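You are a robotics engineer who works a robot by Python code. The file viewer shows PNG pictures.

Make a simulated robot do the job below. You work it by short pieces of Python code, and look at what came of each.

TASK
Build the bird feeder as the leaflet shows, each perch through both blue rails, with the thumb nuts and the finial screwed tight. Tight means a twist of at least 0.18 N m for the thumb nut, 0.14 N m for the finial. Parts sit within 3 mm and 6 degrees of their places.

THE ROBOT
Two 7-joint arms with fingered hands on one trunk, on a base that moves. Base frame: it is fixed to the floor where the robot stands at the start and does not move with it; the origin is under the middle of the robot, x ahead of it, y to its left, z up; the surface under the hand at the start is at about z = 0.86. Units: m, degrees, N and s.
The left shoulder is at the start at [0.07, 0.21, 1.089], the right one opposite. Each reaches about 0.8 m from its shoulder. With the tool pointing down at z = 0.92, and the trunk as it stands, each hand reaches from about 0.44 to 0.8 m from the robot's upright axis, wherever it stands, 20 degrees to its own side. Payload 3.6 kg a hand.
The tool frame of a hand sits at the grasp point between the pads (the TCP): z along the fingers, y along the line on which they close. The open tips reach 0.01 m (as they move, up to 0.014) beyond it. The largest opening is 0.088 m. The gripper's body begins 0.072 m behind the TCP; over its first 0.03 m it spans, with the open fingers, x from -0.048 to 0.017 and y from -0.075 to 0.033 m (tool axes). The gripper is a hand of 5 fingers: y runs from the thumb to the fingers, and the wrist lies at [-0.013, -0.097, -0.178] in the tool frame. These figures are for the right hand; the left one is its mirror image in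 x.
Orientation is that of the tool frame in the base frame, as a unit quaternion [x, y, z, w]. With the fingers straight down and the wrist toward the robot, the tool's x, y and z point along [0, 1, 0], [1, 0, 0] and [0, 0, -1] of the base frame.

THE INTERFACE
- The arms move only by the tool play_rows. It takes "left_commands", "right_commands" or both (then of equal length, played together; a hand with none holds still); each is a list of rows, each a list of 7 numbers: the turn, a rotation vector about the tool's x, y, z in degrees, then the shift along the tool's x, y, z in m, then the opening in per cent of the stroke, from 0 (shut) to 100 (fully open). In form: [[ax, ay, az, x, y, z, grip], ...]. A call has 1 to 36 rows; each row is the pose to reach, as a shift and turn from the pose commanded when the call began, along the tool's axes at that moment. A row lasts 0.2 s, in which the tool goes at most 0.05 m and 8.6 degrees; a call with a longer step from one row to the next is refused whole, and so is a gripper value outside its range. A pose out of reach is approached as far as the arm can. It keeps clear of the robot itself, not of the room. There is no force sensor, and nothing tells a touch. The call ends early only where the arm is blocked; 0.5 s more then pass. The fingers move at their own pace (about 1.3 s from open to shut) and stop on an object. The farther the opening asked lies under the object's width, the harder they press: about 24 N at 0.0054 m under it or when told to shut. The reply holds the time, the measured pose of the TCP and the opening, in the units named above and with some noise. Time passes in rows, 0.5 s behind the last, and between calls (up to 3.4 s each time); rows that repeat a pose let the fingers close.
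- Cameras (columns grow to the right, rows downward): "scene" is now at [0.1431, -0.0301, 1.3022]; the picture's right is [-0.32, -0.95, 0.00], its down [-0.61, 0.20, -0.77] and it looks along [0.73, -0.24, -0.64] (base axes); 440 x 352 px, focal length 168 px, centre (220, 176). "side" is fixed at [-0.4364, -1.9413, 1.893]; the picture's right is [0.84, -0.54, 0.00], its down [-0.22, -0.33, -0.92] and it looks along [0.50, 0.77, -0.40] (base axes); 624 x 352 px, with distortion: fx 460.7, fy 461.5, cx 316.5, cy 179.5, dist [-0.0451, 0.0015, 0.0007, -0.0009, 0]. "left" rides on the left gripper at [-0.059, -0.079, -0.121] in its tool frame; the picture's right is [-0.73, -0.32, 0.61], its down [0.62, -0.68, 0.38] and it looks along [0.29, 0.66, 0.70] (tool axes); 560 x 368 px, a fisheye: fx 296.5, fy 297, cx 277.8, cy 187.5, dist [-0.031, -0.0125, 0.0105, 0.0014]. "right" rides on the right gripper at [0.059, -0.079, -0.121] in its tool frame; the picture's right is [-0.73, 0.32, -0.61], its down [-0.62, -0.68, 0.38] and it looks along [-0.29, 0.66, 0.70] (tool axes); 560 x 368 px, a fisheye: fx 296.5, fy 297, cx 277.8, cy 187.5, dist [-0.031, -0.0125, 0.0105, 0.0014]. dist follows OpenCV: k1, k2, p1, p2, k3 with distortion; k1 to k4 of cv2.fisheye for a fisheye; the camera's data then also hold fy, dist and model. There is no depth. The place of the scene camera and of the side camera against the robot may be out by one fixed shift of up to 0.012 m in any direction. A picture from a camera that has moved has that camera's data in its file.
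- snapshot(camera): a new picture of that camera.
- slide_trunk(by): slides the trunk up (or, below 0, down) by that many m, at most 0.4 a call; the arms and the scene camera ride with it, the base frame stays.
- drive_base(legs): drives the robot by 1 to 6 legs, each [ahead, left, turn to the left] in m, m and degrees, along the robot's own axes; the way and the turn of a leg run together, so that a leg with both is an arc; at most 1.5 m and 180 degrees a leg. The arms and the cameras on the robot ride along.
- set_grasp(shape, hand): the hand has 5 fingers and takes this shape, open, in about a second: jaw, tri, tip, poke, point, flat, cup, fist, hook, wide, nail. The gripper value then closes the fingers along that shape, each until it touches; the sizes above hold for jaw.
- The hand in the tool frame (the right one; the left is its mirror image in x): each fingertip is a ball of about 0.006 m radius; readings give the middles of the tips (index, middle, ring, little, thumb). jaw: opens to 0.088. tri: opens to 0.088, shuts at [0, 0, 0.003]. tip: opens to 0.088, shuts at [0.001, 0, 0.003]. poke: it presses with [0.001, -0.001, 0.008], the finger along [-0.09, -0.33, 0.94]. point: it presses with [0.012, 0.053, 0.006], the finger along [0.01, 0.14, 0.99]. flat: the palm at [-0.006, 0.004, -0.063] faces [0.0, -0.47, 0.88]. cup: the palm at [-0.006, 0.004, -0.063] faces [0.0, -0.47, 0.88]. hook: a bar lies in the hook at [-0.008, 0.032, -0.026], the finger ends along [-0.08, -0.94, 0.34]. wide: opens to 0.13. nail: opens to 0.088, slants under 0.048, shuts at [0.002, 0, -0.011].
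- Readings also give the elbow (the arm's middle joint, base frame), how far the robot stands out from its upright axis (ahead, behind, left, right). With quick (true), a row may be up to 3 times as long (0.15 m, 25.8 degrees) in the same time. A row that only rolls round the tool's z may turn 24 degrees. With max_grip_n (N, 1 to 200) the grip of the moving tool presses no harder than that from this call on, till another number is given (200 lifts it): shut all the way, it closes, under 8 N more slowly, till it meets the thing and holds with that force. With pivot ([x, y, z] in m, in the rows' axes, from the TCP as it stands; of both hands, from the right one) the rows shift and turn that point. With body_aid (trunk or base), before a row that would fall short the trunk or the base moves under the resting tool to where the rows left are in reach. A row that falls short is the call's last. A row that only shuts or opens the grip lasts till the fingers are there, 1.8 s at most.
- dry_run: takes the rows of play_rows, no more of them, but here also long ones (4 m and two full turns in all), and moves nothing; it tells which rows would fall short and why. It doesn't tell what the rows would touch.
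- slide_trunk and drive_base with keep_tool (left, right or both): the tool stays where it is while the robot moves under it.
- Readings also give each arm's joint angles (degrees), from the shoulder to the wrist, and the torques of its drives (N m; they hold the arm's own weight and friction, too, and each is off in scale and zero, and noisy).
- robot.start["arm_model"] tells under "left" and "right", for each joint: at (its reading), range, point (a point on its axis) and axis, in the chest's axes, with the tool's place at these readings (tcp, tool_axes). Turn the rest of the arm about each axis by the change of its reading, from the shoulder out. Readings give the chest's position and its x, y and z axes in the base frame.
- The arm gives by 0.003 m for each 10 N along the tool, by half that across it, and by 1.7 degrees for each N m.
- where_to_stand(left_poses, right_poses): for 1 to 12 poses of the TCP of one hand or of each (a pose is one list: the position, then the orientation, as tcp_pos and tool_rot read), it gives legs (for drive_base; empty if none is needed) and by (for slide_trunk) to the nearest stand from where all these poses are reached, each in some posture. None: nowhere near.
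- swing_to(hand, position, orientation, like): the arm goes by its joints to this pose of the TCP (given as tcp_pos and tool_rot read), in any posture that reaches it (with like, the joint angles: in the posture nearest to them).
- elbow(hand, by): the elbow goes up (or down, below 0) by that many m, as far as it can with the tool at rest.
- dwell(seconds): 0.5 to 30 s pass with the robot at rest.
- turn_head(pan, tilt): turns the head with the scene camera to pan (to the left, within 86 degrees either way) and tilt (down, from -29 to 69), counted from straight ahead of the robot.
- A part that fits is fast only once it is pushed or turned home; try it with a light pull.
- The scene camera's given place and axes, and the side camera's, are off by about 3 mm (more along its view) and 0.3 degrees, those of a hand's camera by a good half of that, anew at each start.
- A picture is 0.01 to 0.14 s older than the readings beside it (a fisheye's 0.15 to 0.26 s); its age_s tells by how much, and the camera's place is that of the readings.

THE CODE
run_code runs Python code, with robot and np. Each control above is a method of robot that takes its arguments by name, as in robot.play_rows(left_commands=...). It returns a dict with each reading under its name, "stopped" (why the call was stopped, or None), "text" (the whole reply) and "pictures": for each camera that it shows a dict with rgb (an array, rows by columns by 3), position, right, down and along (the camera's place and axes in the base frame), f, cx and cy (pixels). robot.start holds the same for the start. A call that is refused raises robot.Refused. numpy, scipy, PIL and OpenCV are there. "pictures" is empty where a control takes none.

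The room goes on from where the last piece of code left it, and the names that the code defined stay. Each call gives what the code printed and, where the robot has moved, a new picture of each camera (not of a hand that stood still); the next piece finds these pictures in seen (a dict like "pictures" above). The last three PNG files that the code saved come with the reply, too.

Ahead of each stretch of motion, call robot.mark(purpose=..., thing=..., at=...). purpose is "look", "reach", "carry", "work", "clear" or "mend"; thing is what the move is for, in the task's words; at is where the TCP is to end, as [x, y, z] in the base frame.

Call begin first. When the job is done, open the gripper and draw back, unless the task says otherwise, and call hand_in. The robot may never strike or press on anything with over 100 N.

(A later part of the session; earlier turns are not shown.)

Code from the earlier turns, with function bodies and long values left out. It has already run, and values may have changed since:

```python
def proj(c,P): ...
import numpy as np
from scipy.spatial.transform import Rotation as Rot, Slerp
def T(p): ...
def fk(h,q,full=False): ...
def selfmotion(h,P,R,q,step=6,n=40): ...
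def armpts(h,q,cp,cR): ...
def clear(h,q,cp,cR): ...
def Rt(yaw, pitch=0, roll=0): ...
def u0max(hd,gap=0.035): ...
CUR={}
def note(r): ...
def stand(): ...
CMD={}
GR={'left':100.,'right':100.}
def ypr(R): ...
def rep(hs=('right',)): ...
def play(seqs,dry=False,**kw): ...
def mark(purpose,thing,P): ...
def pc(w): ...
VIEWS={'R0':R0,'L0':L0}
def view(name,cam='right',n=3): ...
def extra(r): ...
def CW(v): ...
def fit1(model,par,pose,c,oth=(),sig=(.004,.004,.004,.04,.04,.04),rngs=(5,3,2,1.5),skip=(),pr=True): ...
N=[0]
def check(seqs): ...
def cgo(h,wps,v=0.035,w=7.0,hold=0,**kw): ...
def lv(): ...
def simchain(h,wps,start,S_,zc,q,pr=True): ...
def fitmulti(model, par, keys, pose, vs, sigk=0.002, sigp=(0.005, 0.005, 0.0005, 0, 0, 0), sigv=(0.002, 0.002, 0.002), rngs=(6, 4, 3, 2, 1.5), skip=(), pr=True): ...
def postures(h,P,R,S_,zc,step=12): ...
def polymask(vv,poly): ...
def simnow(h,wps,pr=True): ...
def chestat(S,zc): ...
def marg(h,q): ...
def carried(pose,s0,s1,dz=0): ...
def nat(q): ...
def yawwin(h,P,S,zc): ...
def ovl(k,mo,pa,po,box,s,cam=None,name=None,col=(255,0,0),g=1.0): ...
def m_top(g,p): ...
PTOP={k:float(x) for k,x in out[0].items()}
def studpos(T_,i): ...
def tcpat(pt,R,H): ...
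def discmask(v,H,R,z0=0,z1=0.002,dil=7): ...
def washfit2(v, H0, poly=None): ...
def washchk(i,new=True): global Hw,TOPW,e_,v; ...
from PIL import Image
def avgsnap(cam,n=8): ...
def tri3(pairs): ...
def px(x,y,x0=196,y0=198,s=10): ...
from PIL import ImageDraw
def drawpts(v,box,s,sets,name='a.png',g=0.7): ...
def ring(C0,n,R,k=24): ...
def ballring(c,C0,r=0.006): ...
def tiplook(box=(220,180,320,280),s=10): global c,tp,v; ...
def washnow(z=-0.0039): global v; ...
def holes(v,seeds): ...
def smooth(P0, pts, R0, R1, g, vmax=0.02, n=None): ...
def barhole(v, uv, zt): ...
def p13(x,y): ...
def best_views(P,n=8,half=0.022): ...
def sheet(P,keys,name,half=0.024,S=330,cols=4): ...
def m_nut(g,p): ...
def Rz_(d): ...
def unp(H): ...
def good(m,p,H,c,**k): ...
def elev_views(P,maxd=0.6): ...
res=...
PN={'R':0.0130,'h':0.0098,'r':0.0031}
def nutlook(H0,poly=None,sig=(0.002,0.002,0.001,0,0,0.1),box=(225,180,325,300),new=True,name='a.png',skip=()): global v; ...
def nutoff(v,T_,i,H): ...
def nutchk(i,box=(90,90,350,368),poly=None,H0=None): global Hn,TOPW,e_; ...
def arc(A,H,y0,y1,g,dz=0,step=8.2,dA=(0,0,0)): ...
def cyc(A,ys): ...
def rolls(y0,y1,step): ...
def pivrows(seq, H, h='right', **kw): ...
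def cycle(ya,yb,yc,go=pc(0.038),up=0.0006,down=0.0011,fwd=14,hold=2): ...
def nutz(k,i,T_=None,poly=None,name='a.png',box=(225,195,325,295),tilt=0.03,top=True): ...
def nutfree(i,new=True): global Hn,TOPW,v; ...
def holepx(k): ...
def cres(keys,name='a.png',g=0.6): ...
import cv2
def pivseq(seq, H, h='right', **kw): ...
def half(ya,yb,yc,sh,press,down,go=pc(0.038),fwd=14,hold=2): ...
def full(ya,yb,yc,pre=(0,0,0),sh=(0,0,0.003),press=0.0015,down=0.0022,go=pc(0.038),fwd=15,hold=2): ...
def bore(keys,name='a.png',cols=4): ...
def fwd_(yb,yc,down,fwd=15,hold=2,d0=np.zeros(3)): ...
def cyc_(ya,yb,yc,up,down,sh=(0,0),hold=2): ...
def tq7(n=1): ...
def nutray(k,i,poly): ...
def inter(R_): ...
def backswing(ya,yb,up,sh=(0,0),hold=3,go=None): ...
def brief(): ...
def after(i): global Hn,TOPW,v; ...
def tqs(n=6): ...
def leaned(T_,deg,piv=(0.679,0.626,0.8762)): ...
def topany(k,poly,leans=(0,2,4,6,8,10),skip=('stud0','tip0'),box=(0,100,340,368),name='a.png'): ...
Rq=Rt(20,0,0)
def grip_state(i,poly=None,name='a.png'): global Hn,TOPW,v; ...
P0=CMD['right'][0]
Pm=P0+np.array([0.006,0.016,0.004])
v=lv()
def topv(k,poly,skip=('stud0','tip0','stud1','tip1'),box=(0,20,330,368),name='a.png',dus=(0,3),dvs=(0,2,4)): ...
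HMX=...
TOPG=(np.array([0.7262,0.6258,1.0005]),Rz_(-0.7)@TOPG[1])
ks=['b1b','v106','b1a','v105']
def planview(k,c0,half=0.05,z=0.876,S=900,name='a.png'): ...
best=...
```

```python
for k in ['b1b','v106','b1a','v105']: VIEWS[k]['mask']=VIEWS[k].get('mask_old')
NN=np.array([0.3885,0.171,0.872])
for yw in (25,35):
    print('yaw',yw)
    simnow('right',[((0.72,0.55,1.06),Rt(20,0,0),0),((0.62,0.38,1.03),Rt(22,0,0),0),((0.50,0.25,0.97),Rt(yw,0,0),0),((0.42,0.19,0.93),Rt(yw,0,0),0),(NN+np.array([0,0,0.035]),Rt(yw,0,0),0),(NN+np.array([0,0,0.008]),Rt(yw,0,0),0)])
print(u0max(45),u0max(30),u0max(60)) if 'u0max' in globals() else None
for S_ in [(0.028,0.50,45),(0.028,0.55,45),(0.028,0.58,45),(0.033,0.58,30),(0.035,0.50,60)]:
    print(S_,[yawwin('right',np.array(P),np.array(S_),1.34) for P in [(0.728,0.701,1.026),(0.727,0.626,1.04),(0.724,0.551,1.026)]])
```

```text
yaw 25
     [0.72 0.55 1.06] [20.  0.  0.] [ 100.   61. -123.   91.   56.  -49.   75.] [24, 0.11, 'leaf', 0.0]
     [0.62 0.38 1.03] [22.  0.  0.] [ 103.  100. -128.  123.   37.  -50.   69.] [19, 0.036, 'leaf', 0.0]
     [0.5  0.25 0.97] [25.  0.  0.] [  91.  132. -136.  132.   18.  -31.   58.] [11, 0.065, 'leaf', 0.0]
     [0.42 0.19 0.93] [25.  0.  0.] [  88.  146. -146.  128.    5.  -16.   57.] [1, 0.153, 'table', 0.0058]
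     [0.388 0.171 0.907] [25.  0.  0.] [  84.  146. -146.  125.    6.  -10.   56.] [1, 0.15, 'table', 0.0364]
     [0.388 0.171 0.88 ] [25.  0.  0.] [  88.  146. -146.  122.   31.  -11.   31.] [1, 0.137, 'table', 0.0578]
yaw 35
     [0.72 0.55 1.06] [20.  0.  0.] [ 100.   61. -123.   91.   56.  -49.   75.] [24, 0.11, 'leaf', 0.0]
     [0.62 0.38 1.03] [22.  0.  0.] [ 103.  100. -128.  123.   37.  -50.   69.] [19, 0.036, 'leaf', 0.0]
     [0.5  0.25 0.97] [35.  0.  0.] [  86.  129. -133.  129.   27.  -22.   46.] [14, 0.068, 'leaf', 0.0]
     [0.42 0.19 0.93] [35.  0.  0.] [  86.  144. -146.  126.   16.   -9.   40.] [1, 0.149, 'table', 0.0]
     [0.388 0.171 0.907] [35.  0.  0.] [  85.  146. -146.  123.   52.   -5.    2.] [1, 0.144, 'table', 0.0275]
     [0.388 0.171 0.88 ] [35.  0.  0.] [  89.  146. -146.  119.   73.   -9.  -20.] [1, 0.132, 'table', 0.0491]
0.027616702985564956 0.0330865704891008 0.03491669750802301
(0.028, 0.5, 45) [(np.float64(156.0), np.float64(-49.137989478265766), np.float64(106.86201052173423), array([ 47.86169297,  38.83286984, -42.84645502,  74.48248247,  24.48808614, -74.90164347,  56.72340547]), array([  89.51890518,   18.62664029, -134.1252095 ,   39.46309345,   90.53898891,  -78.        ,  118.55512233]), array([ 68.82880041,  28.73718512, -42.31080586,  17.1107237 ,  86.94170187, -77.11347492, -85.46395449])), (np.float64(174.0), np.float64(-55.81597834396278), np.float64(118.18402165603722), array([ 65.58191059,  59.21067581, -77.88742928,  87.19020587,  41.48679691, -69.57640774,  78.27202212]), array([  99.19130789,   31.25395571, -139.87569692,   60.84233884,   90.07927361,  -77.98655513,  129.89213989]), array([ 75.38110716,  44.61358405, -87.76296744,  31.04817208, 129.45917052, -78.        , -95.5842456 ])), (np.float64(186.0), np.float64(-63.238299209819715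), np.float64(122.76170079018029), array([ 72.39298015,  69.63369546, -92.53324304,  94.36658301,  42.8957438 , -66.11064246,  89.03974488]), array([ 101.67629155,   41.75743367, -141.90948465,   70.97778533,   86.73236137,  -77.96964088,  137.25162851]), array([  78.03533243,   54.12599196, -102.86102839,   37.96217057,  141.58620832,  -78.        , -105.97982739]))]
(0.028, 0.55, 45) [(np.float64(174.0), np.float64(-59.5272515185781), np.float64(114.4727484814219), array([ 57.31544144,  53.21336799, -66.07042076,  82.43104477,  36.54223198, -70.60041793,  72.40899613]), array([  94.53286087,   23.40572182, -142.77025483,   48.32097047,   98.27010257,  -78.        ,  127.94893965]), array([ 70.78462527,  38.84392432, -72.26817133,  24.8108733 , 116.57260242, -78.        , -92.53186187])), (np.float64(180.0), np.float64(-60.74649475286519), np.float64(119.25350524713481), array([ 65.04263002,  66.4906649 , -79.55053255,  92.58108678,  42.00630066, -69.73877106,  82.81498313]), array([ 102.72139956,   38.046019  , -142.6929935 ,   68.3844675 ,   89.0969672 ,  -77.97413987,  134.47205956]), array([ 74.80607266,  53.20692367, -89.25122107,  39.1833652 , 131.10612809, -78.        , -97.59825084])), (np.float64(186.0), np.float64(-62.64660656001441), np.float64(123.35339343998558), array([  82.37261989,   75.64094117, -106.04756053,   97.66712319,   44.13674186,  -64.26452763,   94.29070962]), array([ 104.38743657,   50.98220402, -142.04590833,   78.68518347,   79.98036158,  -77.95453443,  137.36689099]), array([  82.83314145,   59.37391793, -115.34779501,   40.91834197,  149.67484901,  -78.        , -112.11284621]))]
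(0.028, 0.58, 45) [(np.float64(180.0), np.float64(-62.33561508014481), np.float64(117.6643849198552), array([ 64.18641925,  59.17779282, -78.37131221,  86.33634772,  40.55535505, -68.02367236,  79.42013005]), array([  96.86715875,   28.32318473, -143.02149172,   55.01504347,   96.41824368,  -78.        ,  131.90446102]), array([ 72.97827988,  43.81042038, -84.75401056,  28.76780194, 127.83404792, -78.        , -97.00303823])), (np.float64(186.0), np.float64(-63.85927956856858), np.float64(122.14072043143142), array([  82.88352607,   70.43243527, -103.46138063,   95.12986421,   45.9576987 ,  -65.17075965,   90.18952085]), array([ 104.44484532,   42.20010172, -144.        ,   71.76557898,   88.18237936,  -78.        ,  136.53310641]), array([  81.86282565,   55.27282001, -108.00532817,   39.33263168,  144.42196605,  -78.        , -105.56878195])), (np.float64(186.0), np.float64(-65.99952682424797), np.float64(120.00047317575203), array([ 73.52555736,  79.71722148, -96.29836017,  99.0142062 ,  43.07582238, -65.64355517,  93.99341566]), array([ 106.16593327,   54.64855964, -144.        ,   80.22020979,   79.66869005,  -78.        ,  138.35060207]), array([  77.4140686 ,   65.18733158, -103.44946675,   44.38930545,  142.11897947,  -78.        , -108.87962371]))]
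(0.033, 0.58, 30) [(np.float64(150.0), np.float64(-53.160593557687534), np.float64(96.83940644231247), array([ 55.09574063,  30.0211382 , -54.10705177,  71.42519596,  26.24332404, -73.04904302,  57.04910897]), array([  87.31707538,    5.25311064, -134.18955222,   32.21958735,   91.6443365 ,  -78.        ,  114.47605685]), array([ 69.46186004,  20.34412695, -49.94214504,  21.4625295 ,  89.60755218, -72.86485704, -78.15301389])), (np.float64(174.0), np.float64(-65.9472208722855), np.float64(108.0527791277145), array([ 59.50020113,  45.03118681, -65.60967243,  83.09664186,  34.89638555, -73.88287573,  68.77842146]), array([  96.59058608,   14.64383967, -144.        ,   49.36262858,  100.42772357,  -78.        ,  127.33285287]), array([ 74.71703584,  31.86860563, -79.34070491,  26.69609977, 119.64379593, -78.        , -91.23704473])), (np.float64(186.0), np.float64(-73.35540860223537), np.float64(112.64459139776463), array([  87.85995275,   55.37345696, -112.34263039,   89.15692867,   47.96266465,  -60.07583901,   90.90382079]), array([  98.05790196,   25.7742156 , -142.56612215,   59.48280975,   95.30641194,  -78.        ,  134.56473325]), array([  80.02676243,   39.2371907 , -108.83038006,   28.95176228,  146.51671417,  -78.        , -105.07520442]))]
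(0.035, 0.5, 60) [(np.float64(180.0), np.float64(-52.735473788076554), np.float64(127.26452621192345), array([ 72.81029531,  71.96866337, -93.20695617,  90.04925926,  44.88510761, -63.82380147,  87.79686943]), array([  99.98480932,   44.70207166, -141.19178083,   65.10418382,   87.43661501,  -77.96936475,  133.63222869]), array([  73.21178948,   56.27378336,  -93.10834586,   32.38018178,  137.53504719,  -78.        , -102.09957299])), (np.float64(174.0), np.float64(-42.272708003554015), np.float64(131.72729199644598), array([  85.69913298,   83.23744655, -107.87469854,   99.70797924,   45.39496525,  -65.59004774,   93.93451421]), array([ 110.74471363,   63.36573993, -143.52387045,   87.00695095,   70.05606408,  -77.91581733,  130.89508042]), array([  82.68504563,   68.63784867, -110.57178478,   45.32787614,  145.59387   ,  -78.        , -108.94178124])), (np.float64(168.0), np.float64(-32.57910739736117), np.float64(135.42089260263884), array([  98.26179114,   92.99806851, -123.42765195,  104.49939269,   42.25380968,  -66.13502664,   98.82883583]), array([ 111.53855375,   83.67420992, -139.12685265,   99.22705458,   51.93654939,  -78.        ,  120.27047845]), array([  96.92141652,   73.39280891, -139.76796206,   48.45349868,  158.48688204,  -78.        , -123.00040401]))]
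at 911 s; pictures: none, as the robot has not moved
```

```python
FIN=np.array([0.405,0.0,0.895])
ps=postures('right',NN+np.array([0,0,0.008]),Rt(25,0,0),np.array([0.028,0.417,45.2]),1.34); print(type(ps),len(ps)); print(ps[:2])
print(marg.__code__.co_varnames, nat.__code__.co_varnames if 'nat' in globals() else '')
for S_ in [(0.028,0.417,45.2),(0.028,0.50,45),(0.033,0.50,30),(0.033,0.42,30),(0.05,0.45,15),(0.08,0.45,0)]:
    print(S_)
    for nm,P in (('nut',NN+np.array([0,0,0.008])),('fin',FIN)):
        out=[]
        for yw in (-60,-35,-5,25,55):
            ps=postures('right',P,Rt(yw,0,0),np.array(S_),1.34)
            qs=[p if np.shape(p)==(7,) else [x for x in p if np.shape(x)==(7,)][0] for p in ps]
            if qs:
                b=max(qs,key=lambda q:marg('right',q)); out.append('%d: m%d %s'%(yw,marg('right',b),np.round(b).astype(int).tolist()))
        print('   ',nm,' | '.join(out))
```

```text
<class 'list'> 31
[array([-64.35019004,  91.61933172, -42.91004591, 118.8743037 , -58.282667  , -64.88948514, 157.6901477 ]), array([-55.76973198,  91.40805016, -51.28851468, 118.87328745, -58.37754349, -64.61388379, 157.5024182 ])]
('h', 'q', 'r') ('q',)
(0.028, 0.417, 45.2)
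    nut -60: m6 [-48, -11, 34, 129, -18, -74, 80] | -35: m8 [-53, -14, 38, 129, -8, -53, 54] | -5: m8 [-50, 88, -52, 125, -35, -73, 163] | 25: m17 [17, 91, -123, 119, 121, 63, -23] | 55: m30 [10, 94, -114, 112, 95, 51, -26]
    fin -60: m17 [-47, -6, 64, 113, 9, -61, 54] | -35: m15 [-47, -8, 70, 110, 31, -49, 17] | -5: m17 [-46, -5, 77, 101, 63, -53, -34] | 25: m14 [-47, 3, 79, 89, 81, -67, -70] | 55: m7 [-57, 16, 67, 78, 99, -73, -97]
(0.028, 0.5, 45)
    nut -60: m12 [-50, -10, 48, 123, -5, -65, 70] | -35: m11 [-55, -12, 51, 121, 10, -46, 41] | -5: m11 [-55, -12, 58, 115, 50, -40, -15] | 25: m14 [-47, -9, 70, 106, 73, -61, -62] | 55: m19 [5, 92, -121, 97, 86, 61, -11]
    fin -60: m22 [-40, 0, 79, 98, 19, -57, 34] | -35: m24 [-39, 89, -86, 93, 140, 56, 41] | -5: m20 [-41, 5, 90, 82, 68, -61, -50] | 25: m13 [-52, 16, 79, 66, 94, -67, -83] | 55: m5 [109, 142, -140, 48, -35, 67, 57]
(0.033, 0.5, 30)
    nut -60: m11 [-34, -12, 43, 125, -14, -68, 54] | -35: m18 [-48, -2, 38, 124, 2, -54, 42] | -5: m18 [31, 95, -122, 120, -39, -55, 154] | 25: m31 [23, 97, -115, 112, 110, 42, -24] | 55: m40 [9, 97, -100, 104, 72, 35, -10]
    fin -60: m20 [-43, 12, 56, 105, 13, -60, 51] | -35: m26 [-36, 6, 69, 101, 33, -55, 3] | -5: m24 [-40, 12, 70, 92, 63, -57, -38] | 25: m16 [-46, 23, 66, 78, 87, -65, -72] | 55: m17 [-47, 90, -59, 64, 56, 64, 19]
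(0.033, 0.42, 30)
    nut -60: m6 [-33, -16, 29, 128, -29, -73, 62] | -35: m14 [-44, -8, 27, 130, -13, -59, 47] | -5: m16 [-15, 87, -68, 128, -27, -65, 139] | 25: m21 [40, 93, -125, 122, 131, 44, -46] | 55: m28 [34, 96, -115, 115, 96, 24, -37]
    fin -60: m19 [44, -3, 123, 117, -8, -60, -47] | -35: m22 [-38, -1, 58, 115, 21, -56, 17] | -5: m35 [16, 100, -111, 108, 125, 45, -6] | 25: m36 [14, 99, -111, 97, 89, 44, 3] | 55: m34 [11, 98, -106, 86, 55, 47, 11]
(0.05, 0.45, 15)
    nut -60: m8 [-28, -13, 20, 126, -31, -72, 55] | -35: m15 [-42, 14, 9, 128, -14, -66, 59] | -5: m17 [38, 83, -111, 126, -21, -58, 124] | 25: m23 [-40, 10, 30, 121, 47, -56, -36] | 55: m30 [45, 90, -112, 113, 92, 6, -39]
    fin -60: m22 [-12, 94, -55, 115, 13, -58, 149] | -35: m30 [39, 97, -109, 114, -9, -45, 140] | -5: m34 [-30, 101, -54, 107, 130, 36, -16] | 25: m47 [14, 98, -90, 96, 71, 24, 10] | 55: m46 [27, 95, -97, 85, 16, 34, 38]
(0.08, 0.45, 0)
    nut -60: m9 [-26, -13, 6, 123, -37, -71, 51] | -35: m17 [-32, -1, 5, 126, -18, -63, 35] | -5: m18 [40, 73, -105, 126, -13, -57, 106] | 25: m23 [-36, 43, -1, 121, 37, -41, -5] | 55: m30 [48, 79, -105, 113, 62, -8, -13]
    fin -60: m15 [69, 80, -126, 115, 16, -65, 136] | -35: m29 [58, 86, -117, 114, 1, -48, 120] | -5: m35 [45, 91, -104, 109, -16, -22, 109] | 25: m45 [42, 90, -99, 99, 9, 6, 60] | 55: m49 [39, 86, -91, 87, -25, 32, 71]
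at 911 s; pictures: none, as the robot has not moved
```

```python
S_now=np.array(stand()); q_low=np.array([54.5,61.6,-62.4,89.9,40.9,-66.2,63.6]); st_low=(np.array([0.73,0.546,1.046]),Rt(15,0,0))
mid=(np.array([0.66,0.36,1.02]),Rt(15,0,0))
q_mid=simchain('right',[(mid[0],mid[1],0)],st_low,S_now,1.34,q_low,pr=False); print(np.round(q_mid))
for S_ in [(0.033,0.56,30),(0.033,0.60,30),(0.04,0.60,22),(0.051,0.62,15)]:
    S_=np.array(S_); st=carried(mid,S_now,S_); print('stand',S_,'hand rides to',np.round(st[0],3),np.round(ypr(st[1])))
    q=simchain('right',[((0.47,0.24,0.95),Rt(10,0,0),0),(NN+np.array([0,0,0.008]),Rt(-5,0,0),0),((0.50,0.28,0.98),Rt(15,0,0),0),((0.70,0.50,1.07),Rt(50,0,0),0),((0.728,0.701,1.03),Rt(75,0,0),0),((0.728,0.701,1.03),Rt(90,0,0),0),((0.728,0.701,1.03),Rt(30,0,0),0),((0.728,0.701,1.03),Rt(-20,0,0),0),((0.728,0.701,1.03),Rt(-40,0,0),0)],st,S_,1.34,q_mid)
```

```text
[ 37.  96. -69. 114.  37. -44.  80.]
stand [ 0.033  0.56  30.   ] hand rides to [0.628 0.339 1.02 ] [-0.  0.  0.]
     [0.47 0.24 0.95] [10.  0.  0.] [  46.  111. -113.  121.  -29.  -25.  127.] [22, 0.068, 'leaf', 0.0001]
     [0.388 0.171 0.88 ] [-5.  0.  0.] [  56.  102. -146.  111.  -50.  -44.  160.] [1, 0.099, 'table', 0.0001]
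     [0.5  0.28 0.98] [15.  0.  0.] [ 38. 111. -97. 125. -11. -24. 111.] [10, 0.119, 'table', 0.0002]
     [0.7  0.5  1.07] [50.  0.  0.] [ 29.  59. -22.  91.  68. -64.  -8.] [17, 0.041, 'leaf', 0.0002]
     [0.728 0.701 1.03 ] [75.  0.  0.] [ 57.  25. -37.  49.  67. -65. -42.] [14, 0.03, 'leaf', 0.0001]
     [0.728 0.701 1.03 ] [90.  0.  0.] [ 65.  19. -37.  30.  74. -71. -66.] [10, 0.04, 'leaf', 0.0001]
     [0.728 0.701 1.03 ] [30.  0.  0.] [ 51.  27. -42.  69.  33. -65.  26.] [14, 0.012, 'leaf', 0.0002]
     [0.728 0.701 1.03 ] [-20.   0.   0.] [ 73.  23. -85.  58.  40. -80.  92.] [1, 0.006, 'leaf', 0.0001]
     [0.728 0.701 1.03 ] [-40.   0.   0.] [  83.   12. -110.   41.   65.  -80.  108.] [1, 0.086, 'leaf', 0.0001]
stand [ 0.033  0.6   30.   ] hand rides to [0.628 0.379 1.02 ] [-0.  0.  0.]
     [0.47 0.24 0.95] [10.  0.  0.] [  58.  116. -122.  116.  -33.  -16.  127.] [25, 0.034, 'leaf', 0.0001]
     [0.388 0.171 0.88 ] [-5.  0.  0.] [  54.  102. -146.  105.  -58.  -42.  171.] [1, 0.099, 'table', 0.0]
     [0.5  0.28 0.98] [15.  0.  0.] [ 35. 113. -97. 120. -29. -17. 128.] [10, 0.119, 'table', 0.0002]
     [0.7  0.5  1.07] [50.  0.  0.] [-48. 130.  -0.  91.  11.  13. 104.] [17, 0.041, 'leaf', 0.0002]
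     [0.728 0.701 1.03 ] [75.  0.  0.] [-65. 146.  20.  79.   9.  19. 100.] [1, 0.094, 'leaf', 0.0672]
     [0.728 0.701 1.03 ] [90.  0.  0.] [-65. 146.  20.  77.  10.  29.  87.] [1, 0.097, 'leaf', 0.0831]
     [0.728 0.701 1.03 ] [30.  0.  0.] [-65. 146.  17.  83. -26.   1. 171.] [1, 0.09, 'leaf', 0.0823]
     [0.728 0.701 1.03 ] [-20.   0.   0.] [-65. 146.  33.  92.  69. -52. 117.] [1, 0.081, 'leaf', 0.1368]
     [0.728 0.701 1.03 ] [-40.   0.   0.] [-65. 146.  36.  91.  76. -61. 128.] [1, 0.117, 'leaf', 0.1226]
stand [ 0.04  0.6  22.  ] hand rides to [0.599 0.298 1.02 ] [-8.  0.  0.]
     [0.47 0.24 0.95] [10.  0.  0.] [  45.  107. -106.  117.  -21.  -18.  116.] [26, 0.094, 'leaf', 0.0001]
     [0.388 0.171 0.88 ] [-5.  0.  0.] [  66.  104. -144.  107.  -50.  -31.  152.] [3, 0.099, 'table', 0.0001]
     [0.5  0.28 0.98] [15.  0.  0.] [ 35. 106. -88. 120.   1. -18.  95.] [12, 0.119, 'table', 0.0001]
     [0.7  0.5  1.07] [50.  0.  0.] [ 39.  53. -31.  86.  70. -65. -14.] [16, 0.041, 'leaf', 0.0002]
     [0.728 0.701 1.03 ] [75.  0.  0.] [ 61.  19. -42.  44.  71. -65. -46.] [14, 0.033, 'leaf', 0.0002]
     [0.728 0.701 1.03 ] [90.  0.  0.] [ 72.   9. -41.  14.  78. -71. -77.] [10, 0.051, 'leaf', 0.0002]
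     [0.728 0.701 1.03 ] [30.  0.  0.] [ 55.  23. -49.  67.  37. -63.  23.] [14, 0.017, 'leaf', 0.0001]
     [0.728 0.701 1.03 ] [-20.   0.   0.] [ 71.  17. -80.  57.  35. -80.  87.] [1, 0.014, 'leaf', 0.0001]
     [0.728 0.701 1.03 ] [-40.   0.   0.] [  82.    6. -106.   40.   60.  -80.  105.] [1, 0.079, 'leaf', 0.0001]
stand [ 0.051  0.62  15.   ] hand rides to [0.569 0.252 1.02 ] [-15.   0.   0.]
     [0.47 0.24 0.95] [10.  0.  0.] [ 39. 102. -94. 115.  -8. -16. 101.] [28, 0.123, 'leaf', 0.0002]
     [0.388 0.171 0.88 ] [-5.  0.  0.] [  59.   99. -133.  106.  -48.  -28.  148.] [14, 0.099, 'table', 0.0]
     [0.5  0.28 0.98] [15.  0.  0.] [ 31. 101. -78. 118.  19. -18.  74.] [21, 0.119, 'table', 0.0002]
     [0.7  0.5  1.07] [50.  0.  0.] [ 52.  51. -48.  83.  75. -61. -15.] [20, 0.041, 'leaf', 0.0001]
     [0.728 0.701 1.03 ] [75.  0.  0.] [ 66.  12. -54.  37.  80. -62. -50.] [19, 0.046, 'leaf', 0.0001]
     [0.728 0.701 1.03 ] [90.  0.  0.] [ 75.   1. -52.   7.  87. -70. -80.] [5, 0.069, 'leaf', 0.0101]
     [0.728 0.701 1.03 ] [30.  0.  0.] [ 76.  -7. -68.   3.  71. -46.  -9.] [1, 0.082, 'leaf', 0.0609]
     [0.728 0.701 1.03 ] [-20.   0.   0.] [ 76. -15. -89.   3.  51. -61.  67.] [1, 0.069, 'leaf', 0.0635]
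     [0.728 0.701 1.03 ] [-40.   0.   0.] [ 76. -17. -92.   3.  49. -72.  86.] [1, 0.068, 'leaf', 0.0256]
at 911 s; pictures: none, as the robot has not moved
```

```python
for yw in (25,32):
    print('yaw',yw)
    q=simchain('right',[((0.56,0.28,0.99),Rt(20,0,0),0),((0.45,0.22,0.94),Rt(yw,0,0),0),(NN+np.array([0,0,0.035]),Rt(yw,0,0),0),(NN+np.array([0,0,0.008]),Rt(yw,0,0),0),(NN+np.array([0.01,0.01,0.045]),Rt(yw,0,0),0),((0.47,0.24,0.95),Rt(20,0,0),0),((0.57,0.28,1.0),Rt(12,0,0),0),((0.70,0.44,1.06),Rt(20,0,0),0)],mid,S_now,1.34,q_mid)
print(np.round(CUR['right_elbow'],3), T(np.array(CUR['right_elbow'])), CUR['right_joint angles'])
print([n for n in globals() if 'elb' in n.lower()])
```

```text
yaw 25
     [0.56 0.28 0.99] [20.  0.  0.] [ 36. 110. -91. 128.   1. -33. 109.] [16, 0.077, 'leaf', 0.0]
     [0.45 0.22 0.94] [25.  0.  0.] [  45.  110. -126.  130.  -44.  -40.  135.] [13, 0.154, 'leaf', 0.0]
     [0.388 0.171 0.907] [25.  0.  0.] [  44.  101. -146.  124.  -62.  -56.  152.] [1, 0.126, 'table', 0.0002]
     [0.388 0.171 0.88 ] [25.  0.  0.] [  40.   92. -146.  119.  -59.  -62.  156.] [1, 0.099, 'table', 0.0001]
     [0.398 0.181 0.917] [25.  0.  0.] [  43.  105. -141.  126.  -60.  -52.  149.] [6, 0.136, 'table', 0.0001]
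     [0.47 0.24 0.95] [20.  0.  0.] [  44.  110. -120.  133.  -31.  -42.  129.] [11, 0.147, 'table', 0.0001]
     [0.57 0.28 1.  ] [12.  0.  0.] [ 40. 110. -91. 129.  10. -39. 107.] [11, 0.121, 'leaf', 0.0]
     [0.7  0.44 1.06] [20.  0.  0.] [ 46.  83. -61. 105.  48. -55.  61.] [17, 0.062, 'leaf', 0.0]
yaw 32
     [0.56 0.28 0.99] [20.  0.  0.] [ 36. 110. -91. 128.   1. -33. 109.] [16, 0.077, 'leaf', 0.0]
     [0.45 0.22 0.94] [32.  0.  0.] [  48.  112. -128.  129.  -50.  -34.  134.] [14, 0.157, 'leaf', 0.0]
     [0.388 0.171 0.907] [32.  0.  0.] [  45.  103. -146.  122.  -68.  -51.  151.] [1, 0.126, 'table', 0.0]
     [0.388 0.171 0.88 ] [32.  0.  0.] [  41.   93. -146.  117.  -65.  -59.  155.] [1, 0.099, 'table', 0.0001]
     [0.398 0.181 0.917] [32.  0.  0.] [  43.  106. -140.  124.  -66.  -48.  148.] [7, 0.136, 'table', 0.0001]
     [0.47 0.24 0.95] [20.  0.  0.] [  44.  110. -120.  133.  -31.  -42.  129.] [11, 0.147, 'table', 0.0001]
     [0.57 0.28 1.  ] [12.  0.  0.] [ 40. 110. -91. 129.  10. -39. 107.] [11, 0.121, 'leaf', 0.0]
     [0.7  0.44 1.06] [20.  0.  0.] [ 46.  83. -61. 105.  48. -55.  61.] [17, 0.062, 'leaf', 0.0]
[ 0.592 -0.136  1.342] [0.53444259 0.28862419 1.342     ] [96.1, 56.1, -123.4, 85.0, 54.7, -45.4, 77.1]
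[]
at 911 s; pictures: none, as the robot has not moved
```

```python
import inspect
print(CMD['right'], GR, stand())
```

```text
(array([0.73267099, 0.57247146, 1.0326    ]), array([[-0.34202014,  0.93969262,  0.        ],
       [ 0.93969262,  0.34202014,  0.        ],
       [ 0.        ,  0.        , -1.        ]])) {'left': 45.45454545454546, 'right': 0} [ 0.02762594  0.41734079 45.2       ]
at 911 s; pictures: none, as the robot has not moved
```

```python
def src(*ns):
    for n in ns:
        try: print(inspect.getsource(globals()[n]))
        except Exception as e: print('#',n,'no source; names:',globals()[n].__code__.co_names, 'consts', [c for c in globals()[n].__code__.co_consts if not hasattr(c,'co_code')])
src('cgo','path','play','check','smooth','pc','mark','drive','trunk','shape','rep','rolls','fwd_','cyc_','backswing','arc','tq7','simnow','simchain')
```

```text
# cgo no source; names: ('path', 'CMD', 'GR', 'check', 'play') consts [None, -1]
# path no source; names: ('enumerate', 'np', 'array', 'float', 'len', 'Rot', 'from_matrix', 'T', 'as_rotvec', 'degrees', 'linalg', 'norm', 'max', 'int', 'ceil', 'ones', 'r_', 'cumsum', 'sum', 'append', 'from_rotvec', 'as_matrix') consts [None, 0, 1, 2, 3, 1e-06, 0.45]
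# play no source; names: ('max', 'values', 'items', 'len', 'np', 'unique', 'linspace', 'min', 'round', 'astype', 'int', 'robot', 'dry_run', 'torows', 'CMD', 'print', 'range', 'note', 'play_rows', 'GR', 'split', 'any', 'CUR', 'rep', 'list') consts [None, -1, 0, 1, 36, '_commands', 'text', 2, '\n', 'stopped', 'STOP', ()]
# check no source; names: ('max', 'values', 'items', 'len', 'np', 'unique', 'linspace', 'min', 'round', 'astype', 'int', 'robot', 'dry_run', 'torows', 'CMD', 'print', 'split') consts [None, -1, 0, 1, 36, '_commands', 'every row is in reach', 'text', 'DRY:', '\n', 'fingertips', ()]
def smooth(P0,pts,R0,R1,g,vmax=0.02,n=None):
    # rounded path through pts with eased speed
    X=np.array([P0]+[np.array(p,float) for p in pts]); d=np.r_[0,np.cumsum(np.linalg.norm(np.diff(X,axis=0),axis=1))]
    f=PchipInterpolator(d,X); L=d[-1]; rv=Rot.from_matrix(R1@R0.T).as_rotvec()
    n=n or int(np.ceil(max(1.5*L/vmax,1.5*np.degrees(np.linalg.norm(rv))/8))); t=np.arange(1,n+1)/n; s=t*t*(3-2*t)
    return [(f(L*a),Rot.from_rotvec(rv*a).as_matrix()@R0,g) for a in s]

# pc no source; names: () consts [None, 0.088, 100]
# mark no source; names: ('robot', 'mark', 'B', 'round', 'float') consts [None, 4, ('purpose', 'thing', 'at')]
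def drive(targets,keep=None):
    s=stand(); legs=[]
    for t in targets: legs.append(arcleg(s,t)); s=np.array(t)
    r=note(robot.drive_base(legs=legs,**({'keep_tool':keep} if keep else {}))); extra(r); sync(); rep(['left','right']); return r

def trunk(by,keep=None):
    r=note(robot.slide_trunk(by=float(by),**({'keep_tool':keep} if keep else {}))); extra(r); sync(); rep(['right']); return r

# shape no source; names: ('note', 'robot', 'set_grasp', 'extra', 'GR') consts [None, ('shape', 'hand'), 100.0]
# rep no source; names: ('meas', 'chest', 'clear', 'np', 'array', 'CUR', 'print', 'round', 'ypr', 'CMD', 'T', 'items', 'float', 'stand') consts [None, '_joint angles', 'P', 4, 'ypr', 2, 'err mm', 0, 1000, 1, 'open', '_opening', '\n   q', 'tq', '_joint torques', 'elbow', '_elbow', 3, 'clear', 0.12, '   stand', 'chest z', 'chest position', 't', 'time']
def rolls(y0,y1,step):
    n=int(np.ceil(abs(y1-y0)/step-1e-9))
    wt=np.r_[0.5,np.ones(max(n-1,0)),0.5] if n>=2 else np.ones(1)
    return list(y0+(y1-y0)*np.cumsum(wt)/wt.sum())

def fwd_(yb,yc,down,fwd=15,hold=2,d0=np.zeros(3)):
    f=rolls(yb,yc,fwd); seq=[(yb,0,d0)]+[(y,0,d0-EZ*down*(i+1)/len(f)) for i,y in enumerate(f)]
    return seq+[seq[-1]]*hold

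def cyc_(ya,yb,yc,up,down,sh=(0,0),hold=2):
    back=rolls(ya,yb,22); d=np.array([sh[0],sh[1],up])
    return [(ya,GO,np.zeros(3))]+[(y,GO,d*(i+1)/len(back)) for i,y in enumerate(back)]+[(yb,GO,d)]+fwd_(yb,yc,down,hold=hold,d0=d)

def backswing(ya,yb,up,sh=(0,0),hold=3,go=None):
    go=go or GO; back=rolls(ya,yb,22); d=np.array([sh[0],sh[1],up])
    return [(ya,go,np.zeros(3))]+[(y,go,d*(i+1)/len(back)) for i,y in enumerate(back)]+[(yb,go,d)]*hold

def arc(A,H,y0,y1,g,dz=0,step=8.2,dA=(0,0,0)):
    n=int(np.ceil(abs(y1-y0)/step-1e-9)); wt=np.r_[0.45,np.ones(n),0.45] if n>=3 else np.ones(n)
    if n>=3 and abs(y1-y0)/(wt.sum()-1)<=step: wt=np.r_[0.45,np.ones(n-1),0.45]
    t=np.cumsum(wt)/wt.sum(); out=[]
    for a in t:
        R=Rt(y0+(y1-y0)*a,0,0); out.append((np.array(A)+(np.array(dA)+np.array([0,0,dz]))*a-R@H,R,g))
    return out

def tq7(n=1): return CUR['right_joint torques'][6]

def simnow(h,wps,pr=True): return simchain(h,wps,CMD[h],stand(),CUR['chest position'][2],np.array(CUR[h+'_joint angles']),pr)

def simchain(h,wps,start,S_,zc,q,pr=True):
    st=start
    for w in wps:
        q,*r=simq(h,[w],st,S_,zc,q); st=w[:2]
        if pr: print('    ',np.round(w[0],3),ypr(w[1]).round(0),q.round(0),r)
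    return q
at 911 s; pictures: none, as the robot has not moved
```

```python
ps=avgsnap('scene',6); pd_=avgsnap('side',4); N[0]+=1; v=lv(); view(v,'right',4)
Image.fromarray(ps['rgb']).resize((1320,1056),Image.BICUBIC).save('a.png')
Image.fromarray(pd_['rgb']).resize((1248,704),Image.BICUBIC).save('b.png')
Image.fromarray(VIEWS[v]['rgb']).resize((1120,736),Image.BICUBIC).save('c.png'); print(v); rep(['right','left'])
```

```text
v264
right P [0.7313 0.5723 1.0315] ypr [20.11 -0.01 -0.41] err mm [-1.4 -0.2 -1.1] open 0.0 
   q [96.1, 56.1, -123.4, 85.0, 54.7, -45.4, 77.1] tq [13.63, -1.57, 5.03, -1.35, -0.34, 0.09, 0.06] elbow [0.534 0.289 1.342] clear {'leaf': 0.109}
left P [0.2413 0.9183 1.2143] ypr [137.68 -65.99 -10.67] err mm [ 1.3 -1.1  0.3] open 0.0384 
   q [117.2, 65.7, -117.0, 108.4, 116.6, -59.7, 135.2] tq [11.67, -5.44, 8.05, -1.54, 0.14, 0.41, 0.04] elbow [-0.169  0.904  1.395] clear {}
   stand [ 0.028  0.417 45.2  ] chest z 1.3383 t 911.3
at 911 s; pictures: a.png, b.png, c.png
```

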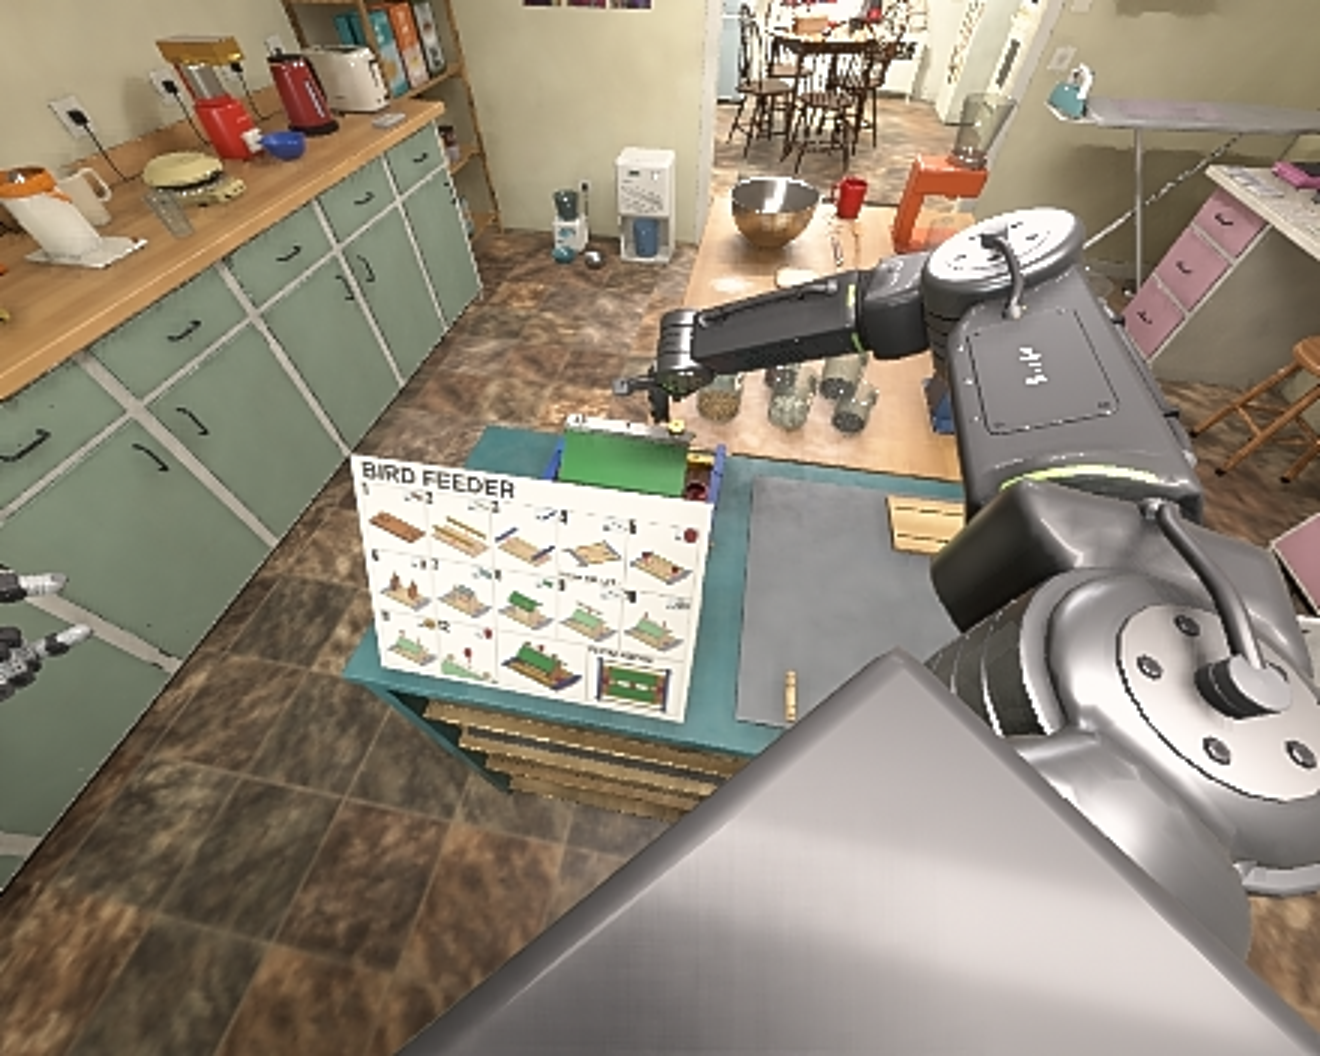

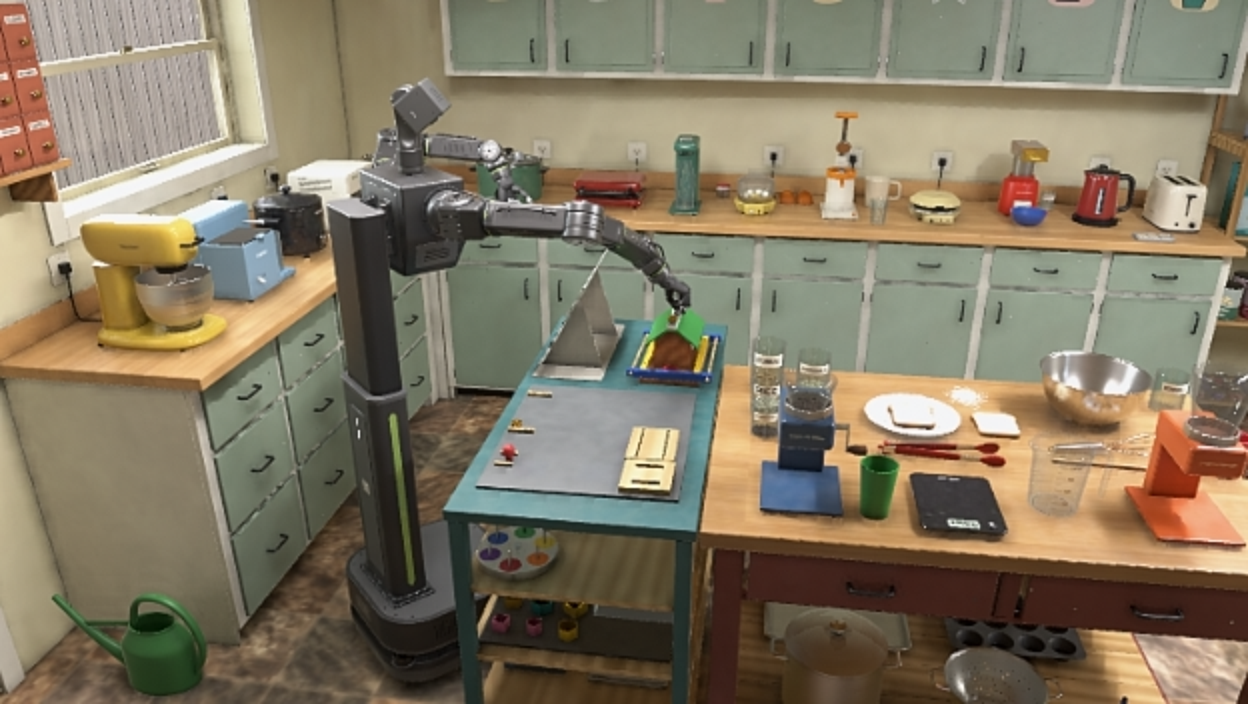

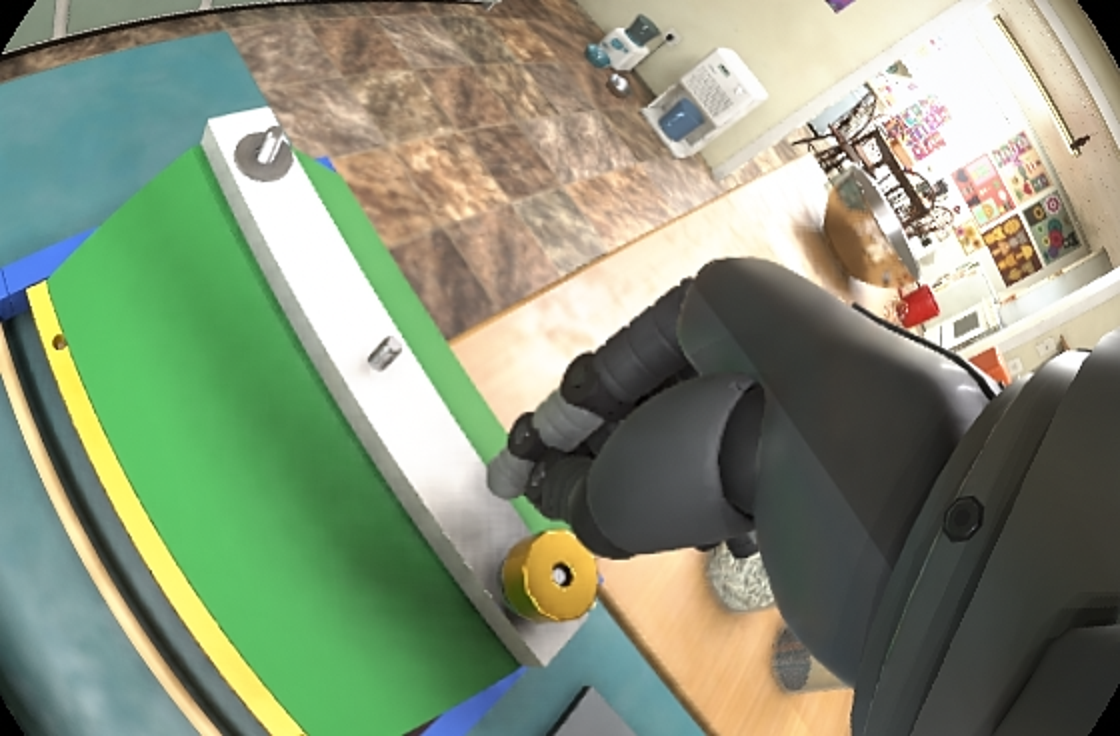

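```python
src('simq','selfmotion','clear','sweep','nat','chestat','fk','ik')
g40=pc(0.040)
W1=[(np.array([0.7327,0.5725,1.062]),Rt(20),0),(np.array([0.70,0.46,1.065]),Rt(18),g40)]
q1=simnow('right',W1)
S_=stand(); zc=CUR['chest position'][2]; cp,cR=chestat(S_,zc)
print(NN)
```

```text
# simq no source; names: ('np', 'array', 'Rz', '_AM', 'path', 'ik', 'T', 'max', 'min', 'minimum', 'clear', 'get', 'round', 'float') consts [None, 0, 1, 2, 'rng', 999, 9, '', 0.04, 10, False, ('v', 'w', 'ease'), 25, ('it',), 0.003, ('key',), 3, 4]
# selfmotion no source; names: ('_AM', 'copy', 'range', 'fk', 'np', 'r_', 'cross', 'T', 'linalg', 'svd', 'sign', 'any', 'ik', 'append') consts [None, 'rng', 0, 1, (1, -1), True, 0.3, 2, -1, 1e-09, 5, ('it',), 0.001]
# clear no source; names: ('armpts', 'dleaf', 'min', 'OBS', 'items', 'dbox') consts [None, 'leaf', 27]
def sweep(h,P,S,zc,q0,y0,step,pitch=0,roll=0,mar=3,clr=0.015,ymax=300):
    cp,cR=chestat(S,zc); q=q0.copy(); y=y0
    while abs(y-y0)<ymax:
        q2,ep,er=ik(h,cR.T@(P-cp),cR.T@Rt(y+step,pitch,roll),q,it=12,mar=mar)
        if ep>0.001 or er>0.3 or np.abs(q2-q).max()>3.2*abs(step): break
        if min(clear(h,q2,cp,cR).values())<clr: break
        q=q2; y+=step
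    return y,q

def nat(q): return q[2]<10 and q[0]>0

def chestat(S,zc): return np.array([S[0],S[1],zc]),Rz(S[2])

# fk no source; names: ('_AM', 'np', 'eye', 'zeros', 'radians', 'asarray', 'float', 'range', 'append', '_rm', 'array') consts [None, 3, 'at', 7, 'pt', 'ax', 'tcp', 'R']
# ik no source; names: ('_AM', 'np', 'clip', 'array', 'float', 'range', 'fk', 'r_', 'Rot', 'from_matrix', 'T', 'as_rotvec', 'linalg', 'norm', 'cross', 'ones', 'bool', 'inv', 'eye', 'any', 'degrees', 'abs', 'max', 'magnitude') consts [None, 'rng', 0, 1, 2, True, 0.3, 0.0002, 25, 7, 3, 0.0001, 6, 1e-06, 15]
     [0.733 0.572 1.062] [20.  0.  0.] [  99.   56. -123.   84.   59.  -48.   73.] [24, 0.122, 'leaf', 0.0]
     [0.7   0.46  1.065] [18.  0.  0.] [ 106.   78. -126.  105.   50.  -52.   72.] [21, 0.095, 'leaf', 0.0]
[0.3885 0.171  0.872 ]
at 911 s; pictures: none, as the robot has not moved
```

```python
def elb(h,q,cp,cR):
    return armpts(h,q,cp,cR)
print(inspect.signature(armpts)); a=armpts('right',np.array(CUR['right_joint angles']),cp,cR); print(type(a), np.shape(a) if not isinstance(a,tuple) else [np.shape(x) for x in a])
def elbowpos(q):
    out=fk('right',q); return out
o=fk('right',q1); print([np.shape(x) for x in o])
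for P_ in ((0.70,0.46,1.065),(0.66,0.36,1.02)):
  qq=simchain('right',[(np.array(P_),Rt(18),g40)],W1[0][:2],S_,zc,np.array([99,56,-123,84,59,-48,73.]))
  L=selfmotion('right',cR.T@(np.array(P_)-cp),cR.T@Rt(18),qq,step=10,n=20)
  for q in sorted(L,key=lambda q:q[2]):
    o=fk('right',q); e=cp+cR@o[2][3]
    print(q.round(0),'m',round(marg('right',q)),'elbow',e.round(3),{k:round(x,3) for k,x in clear('right',q,cp,cR).items() if x<0.15})
```

```text
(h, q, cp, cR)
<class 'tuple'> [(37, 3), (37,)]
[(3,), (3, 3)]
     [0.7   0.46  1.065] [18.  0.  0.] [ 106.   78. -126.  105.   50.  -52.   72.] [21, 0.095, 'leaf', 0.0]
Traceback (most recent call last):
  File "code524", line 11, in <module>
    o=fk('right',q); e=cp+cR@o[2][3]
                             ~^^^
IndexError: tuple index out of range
at 911 s; pictures: none, as the robot has not moved
```

```python
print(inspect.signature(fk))
X,rad=armpts('right',np.array(CUR['right_joint angles']),cp,cR); eb=T(np.array(CUR['right_elbow'])); ie=np.argmin(np.linalg.norm(X-eb,axis=1)); print(ie,X[ie],eb)
for P_ in ((0.70,0.46,1.065),(0.66,0.36,1.02)):
  qq=simchain('right',[(np.array(P_),Rt(18),g40)],W1[0][:2],S_,zc,np.array([99,56,-123,84,59,-48,73.]))
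  L=selfmotion('right',cR.T@(np.array(P_)-cp),cR.T@Rt(18),qq,step=10,n=20)
  for q in sorted(L,key=lambda q:q[2]):
    e=armpts('right',q,cp,cR)[0][ie]
    print(q.round(0),'m',round(marg('right',q)),'elbow',e.round(3),{k:round(x,3) for k,x in clear('right',q,cp,cR).items() if x<0.15})
```

```text
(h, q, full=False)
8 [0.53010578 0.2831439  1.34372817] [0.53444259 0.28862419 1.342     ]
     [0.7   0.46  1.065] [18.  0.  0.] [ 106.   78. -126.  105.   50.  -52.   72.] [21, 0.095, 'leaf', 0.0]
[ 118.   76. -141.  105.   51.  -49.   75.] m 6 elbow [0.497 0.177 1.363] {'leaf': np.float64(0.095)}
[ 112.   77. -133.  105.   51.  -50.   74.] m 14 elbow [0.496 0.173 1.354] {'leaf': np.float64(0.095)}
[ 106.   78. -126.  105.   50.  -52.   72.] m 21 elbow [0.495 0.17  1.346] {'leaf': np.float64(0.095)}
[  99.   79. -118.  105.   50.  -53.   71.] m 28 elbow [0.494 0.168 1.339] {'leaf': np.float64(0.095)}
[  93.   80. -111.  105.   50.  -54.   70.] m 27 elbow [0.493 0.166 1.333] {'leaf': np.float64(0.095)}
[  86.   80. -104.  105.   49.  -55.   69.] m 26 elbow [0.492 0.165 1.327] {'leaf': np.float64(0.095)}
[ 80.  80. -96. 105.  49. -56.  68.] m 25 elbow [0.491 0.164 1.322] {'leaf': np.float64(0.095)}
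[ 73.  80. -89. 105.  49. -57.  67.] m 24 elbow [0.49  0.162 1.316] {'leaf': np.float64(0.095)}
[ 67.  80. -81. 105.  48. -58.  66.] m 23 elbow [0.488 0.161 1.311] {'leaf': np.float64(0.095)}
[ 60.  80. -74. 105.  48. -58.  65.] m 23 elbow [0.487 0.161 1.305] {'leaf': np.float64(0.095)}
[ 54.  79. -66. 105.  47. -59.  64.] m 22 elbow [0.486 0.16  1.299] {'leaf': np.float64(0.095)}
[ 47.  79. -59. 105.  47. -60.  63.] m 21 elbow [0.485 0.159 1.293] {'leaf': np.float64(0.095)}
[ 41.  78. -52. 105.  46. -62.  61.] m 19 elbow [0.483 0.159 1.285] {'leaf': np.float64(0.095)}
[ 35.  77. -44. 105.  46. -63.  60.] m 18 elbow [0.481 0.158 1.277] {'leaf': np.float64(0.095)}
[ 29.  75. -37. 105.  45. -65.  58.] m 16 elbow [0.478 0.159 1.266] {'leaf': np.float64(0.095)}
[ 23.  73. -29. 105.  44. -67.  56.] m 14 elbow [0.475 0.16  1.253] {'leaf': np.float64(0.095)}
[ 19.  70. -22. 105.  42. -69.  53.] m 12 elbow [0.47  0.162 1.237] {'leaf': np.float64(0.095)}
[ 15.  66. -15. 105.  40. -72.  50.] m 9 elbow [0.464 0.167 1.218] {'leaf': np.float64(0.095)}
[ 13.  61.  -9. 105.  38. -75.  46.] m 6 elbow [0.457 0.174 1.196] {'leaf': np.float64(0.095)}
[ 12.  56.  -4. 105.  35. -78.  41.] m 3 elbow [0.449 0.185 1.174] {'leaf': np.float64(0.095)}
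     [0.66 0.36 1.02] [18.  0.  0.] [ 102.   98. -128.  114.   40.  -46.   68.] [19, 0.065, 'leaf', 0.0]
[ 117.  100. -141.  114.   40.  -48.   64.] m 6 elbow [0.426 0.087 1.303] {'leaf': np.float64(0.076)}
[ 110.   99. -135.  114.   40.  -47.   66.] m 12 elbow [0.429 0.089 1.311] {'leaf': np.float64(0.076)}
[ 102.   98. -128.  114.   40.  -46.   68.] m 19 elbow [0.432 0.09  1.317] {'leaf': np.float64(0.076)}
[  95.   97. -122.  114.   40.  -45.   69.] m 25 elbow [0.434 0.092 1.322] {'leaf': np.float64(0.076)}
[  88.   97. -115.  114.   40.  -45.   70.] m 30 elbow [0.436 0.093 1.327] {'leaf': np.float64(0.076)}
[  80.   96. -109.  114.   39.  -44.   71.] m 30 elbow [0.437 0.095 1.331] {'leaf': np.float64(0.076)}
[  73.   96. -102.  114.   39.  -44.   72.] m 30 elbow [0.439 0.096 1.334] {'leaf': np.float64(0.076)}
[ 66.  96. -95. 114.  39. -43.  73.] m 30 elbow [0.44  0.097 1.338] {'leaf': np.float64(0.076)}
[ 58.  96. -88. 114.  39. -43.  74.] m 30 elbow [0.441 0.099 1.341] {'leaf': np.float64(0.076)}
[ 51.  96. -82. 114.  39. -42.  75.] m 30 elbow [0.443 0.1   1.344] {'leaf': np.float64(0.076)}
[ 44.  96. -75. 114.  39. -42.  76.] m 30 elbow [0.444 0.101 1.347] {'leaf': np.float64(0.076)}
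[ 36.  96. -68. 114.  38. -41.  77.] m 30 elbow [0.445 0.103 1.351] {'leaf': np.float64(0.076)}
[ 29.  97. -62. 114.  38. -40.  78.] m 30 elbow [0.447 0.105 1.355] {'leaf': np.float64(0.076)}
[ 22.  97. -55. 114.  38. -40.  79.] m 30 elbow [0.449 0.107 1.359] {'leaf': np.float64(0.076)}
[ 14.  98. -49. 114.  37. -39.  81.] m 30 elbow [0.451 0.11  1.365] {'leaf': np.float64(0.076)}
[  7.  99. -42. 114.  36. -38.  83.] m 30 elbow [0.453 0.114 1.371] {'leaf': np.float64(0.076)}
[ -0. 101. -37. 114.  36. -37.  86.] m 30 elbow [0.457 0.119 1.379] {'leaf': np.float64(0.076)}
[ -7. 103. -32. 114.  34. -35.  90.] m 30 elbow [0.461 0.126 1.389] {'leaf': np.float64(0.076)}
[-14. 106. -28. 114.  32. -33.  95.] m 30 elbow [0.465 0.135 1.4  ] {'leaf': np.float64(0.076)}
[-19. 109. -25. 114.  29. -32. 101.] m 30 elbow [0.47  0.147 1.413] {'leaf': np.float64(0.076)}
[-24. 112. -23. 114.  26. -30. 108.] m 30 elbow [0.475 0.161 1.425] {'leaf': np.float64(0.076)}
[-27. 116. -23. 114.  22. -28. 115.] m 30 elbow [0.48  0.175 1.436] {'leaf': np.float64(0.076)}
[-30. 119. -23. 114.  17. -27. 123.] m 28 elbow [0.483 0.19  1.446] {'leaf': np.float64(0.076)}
at 911 s; pictures: none, as the robot has not moved
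```

```python
qq=simchain('right',[(np.array([0.64,0.36,1.03]),Rt(18),g40),(np.array([0.55,0.28,0.99]),Rt(20),g40),(np.array([0.45,0.215,0.94]),Rt(25),g40),(NN+[0,0,0.04],Rt(25),g40),(NN+[0,0,0.008],Rt(25),g40)],(np.array([0.70,0.46,1.065]),Rt(18)),S_,zc,np.array([54,79,-66,105,47,-59,64.]))
mark('reach','second thumb nut',NN+[0,0,0.008])
P0=CMD['right'][0]
seq=smooth(P0,[P0+[-0.001,0.001,0.016],(0.728,0.560,1.066),(0.70,0.46,1.068)],Rt(20),Rt(18),0,vmax=0.03)
seq=[(p,R,(g40 if p[2]>1.06 else 0)) for p,R,g in seq]
print(len(seq)); check({'right':seq}); play({'right':seq},max_grip_n=10)
r=note(robot.elbow(hand='right',by=-0.05)); extra(r); rep(['right'])
```

```text
[0.64 0.36 1.03] [18.  0.  0.] [ 44.  99. -75. 119.  37. -43.  79.] [25, 0.062, 'leaf', 0.0]
     [0.55 0.28 0.99] [20.  0.  0.] [ 43. 111. -98. 130.   2. -34. 106.] [14, 0.076, 'leaf', 0.0]
     [0.45  0.215 0.94 ] [25.  0.  0.] [  55.  115. -133.  130.  -42.  -36.  130.] [12, 0.157, 'leaf', 0.0]
     [0.388 0.171 0.912] [25.  0.  0.] [  45.  104. -146.  125.  -62.  -54.  151.] [1, 0.131, 'table', 0.0]
     [0.388 0.171 0.88 ] [25.  0.  0.] [  41.   93. -146.  119.  -59.  -62.  156.] [1, 0.099, 'table', 0.0]
8
right P [0.7014 0.4599 1.0658] ypr [18.2   0.03 -0.16] err mm [ 1.4 -0.1 -2.2] open 0.0393 
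   q [100.0, 80.4, -119.5, 106.0, 48.7, -52.8, 71.4] tq [9.38, -1.58, 5.65, -0.2, -0.27, 0.13, 0.13] elbow [0.494 0.168 1.342] clear {'leaf': 0.094}
   stand [ 0.028  0.417 45.2  ] chest z 1.3435 t 913.4
right P [0.701  0.46   1.0648] ypr [18.04 -0.13 -0.19] err mm [ 1.  -0.  -3.2] open 0.0393 
   q [46.8, 80.6, -59.1, 106.2, 47.0, -60.1, 63.5] tq [8.01, 6.9, 6.23, 0.84, -0.41, 0.21, 0.14] elbow [0.488 0.156 1.298] clear {'leaf': 0.097}
   stand [ 0.028  0.417 45.2  ] chest z 1.3392 t 915.0
at 915 s; pictures: scene, right, side
```

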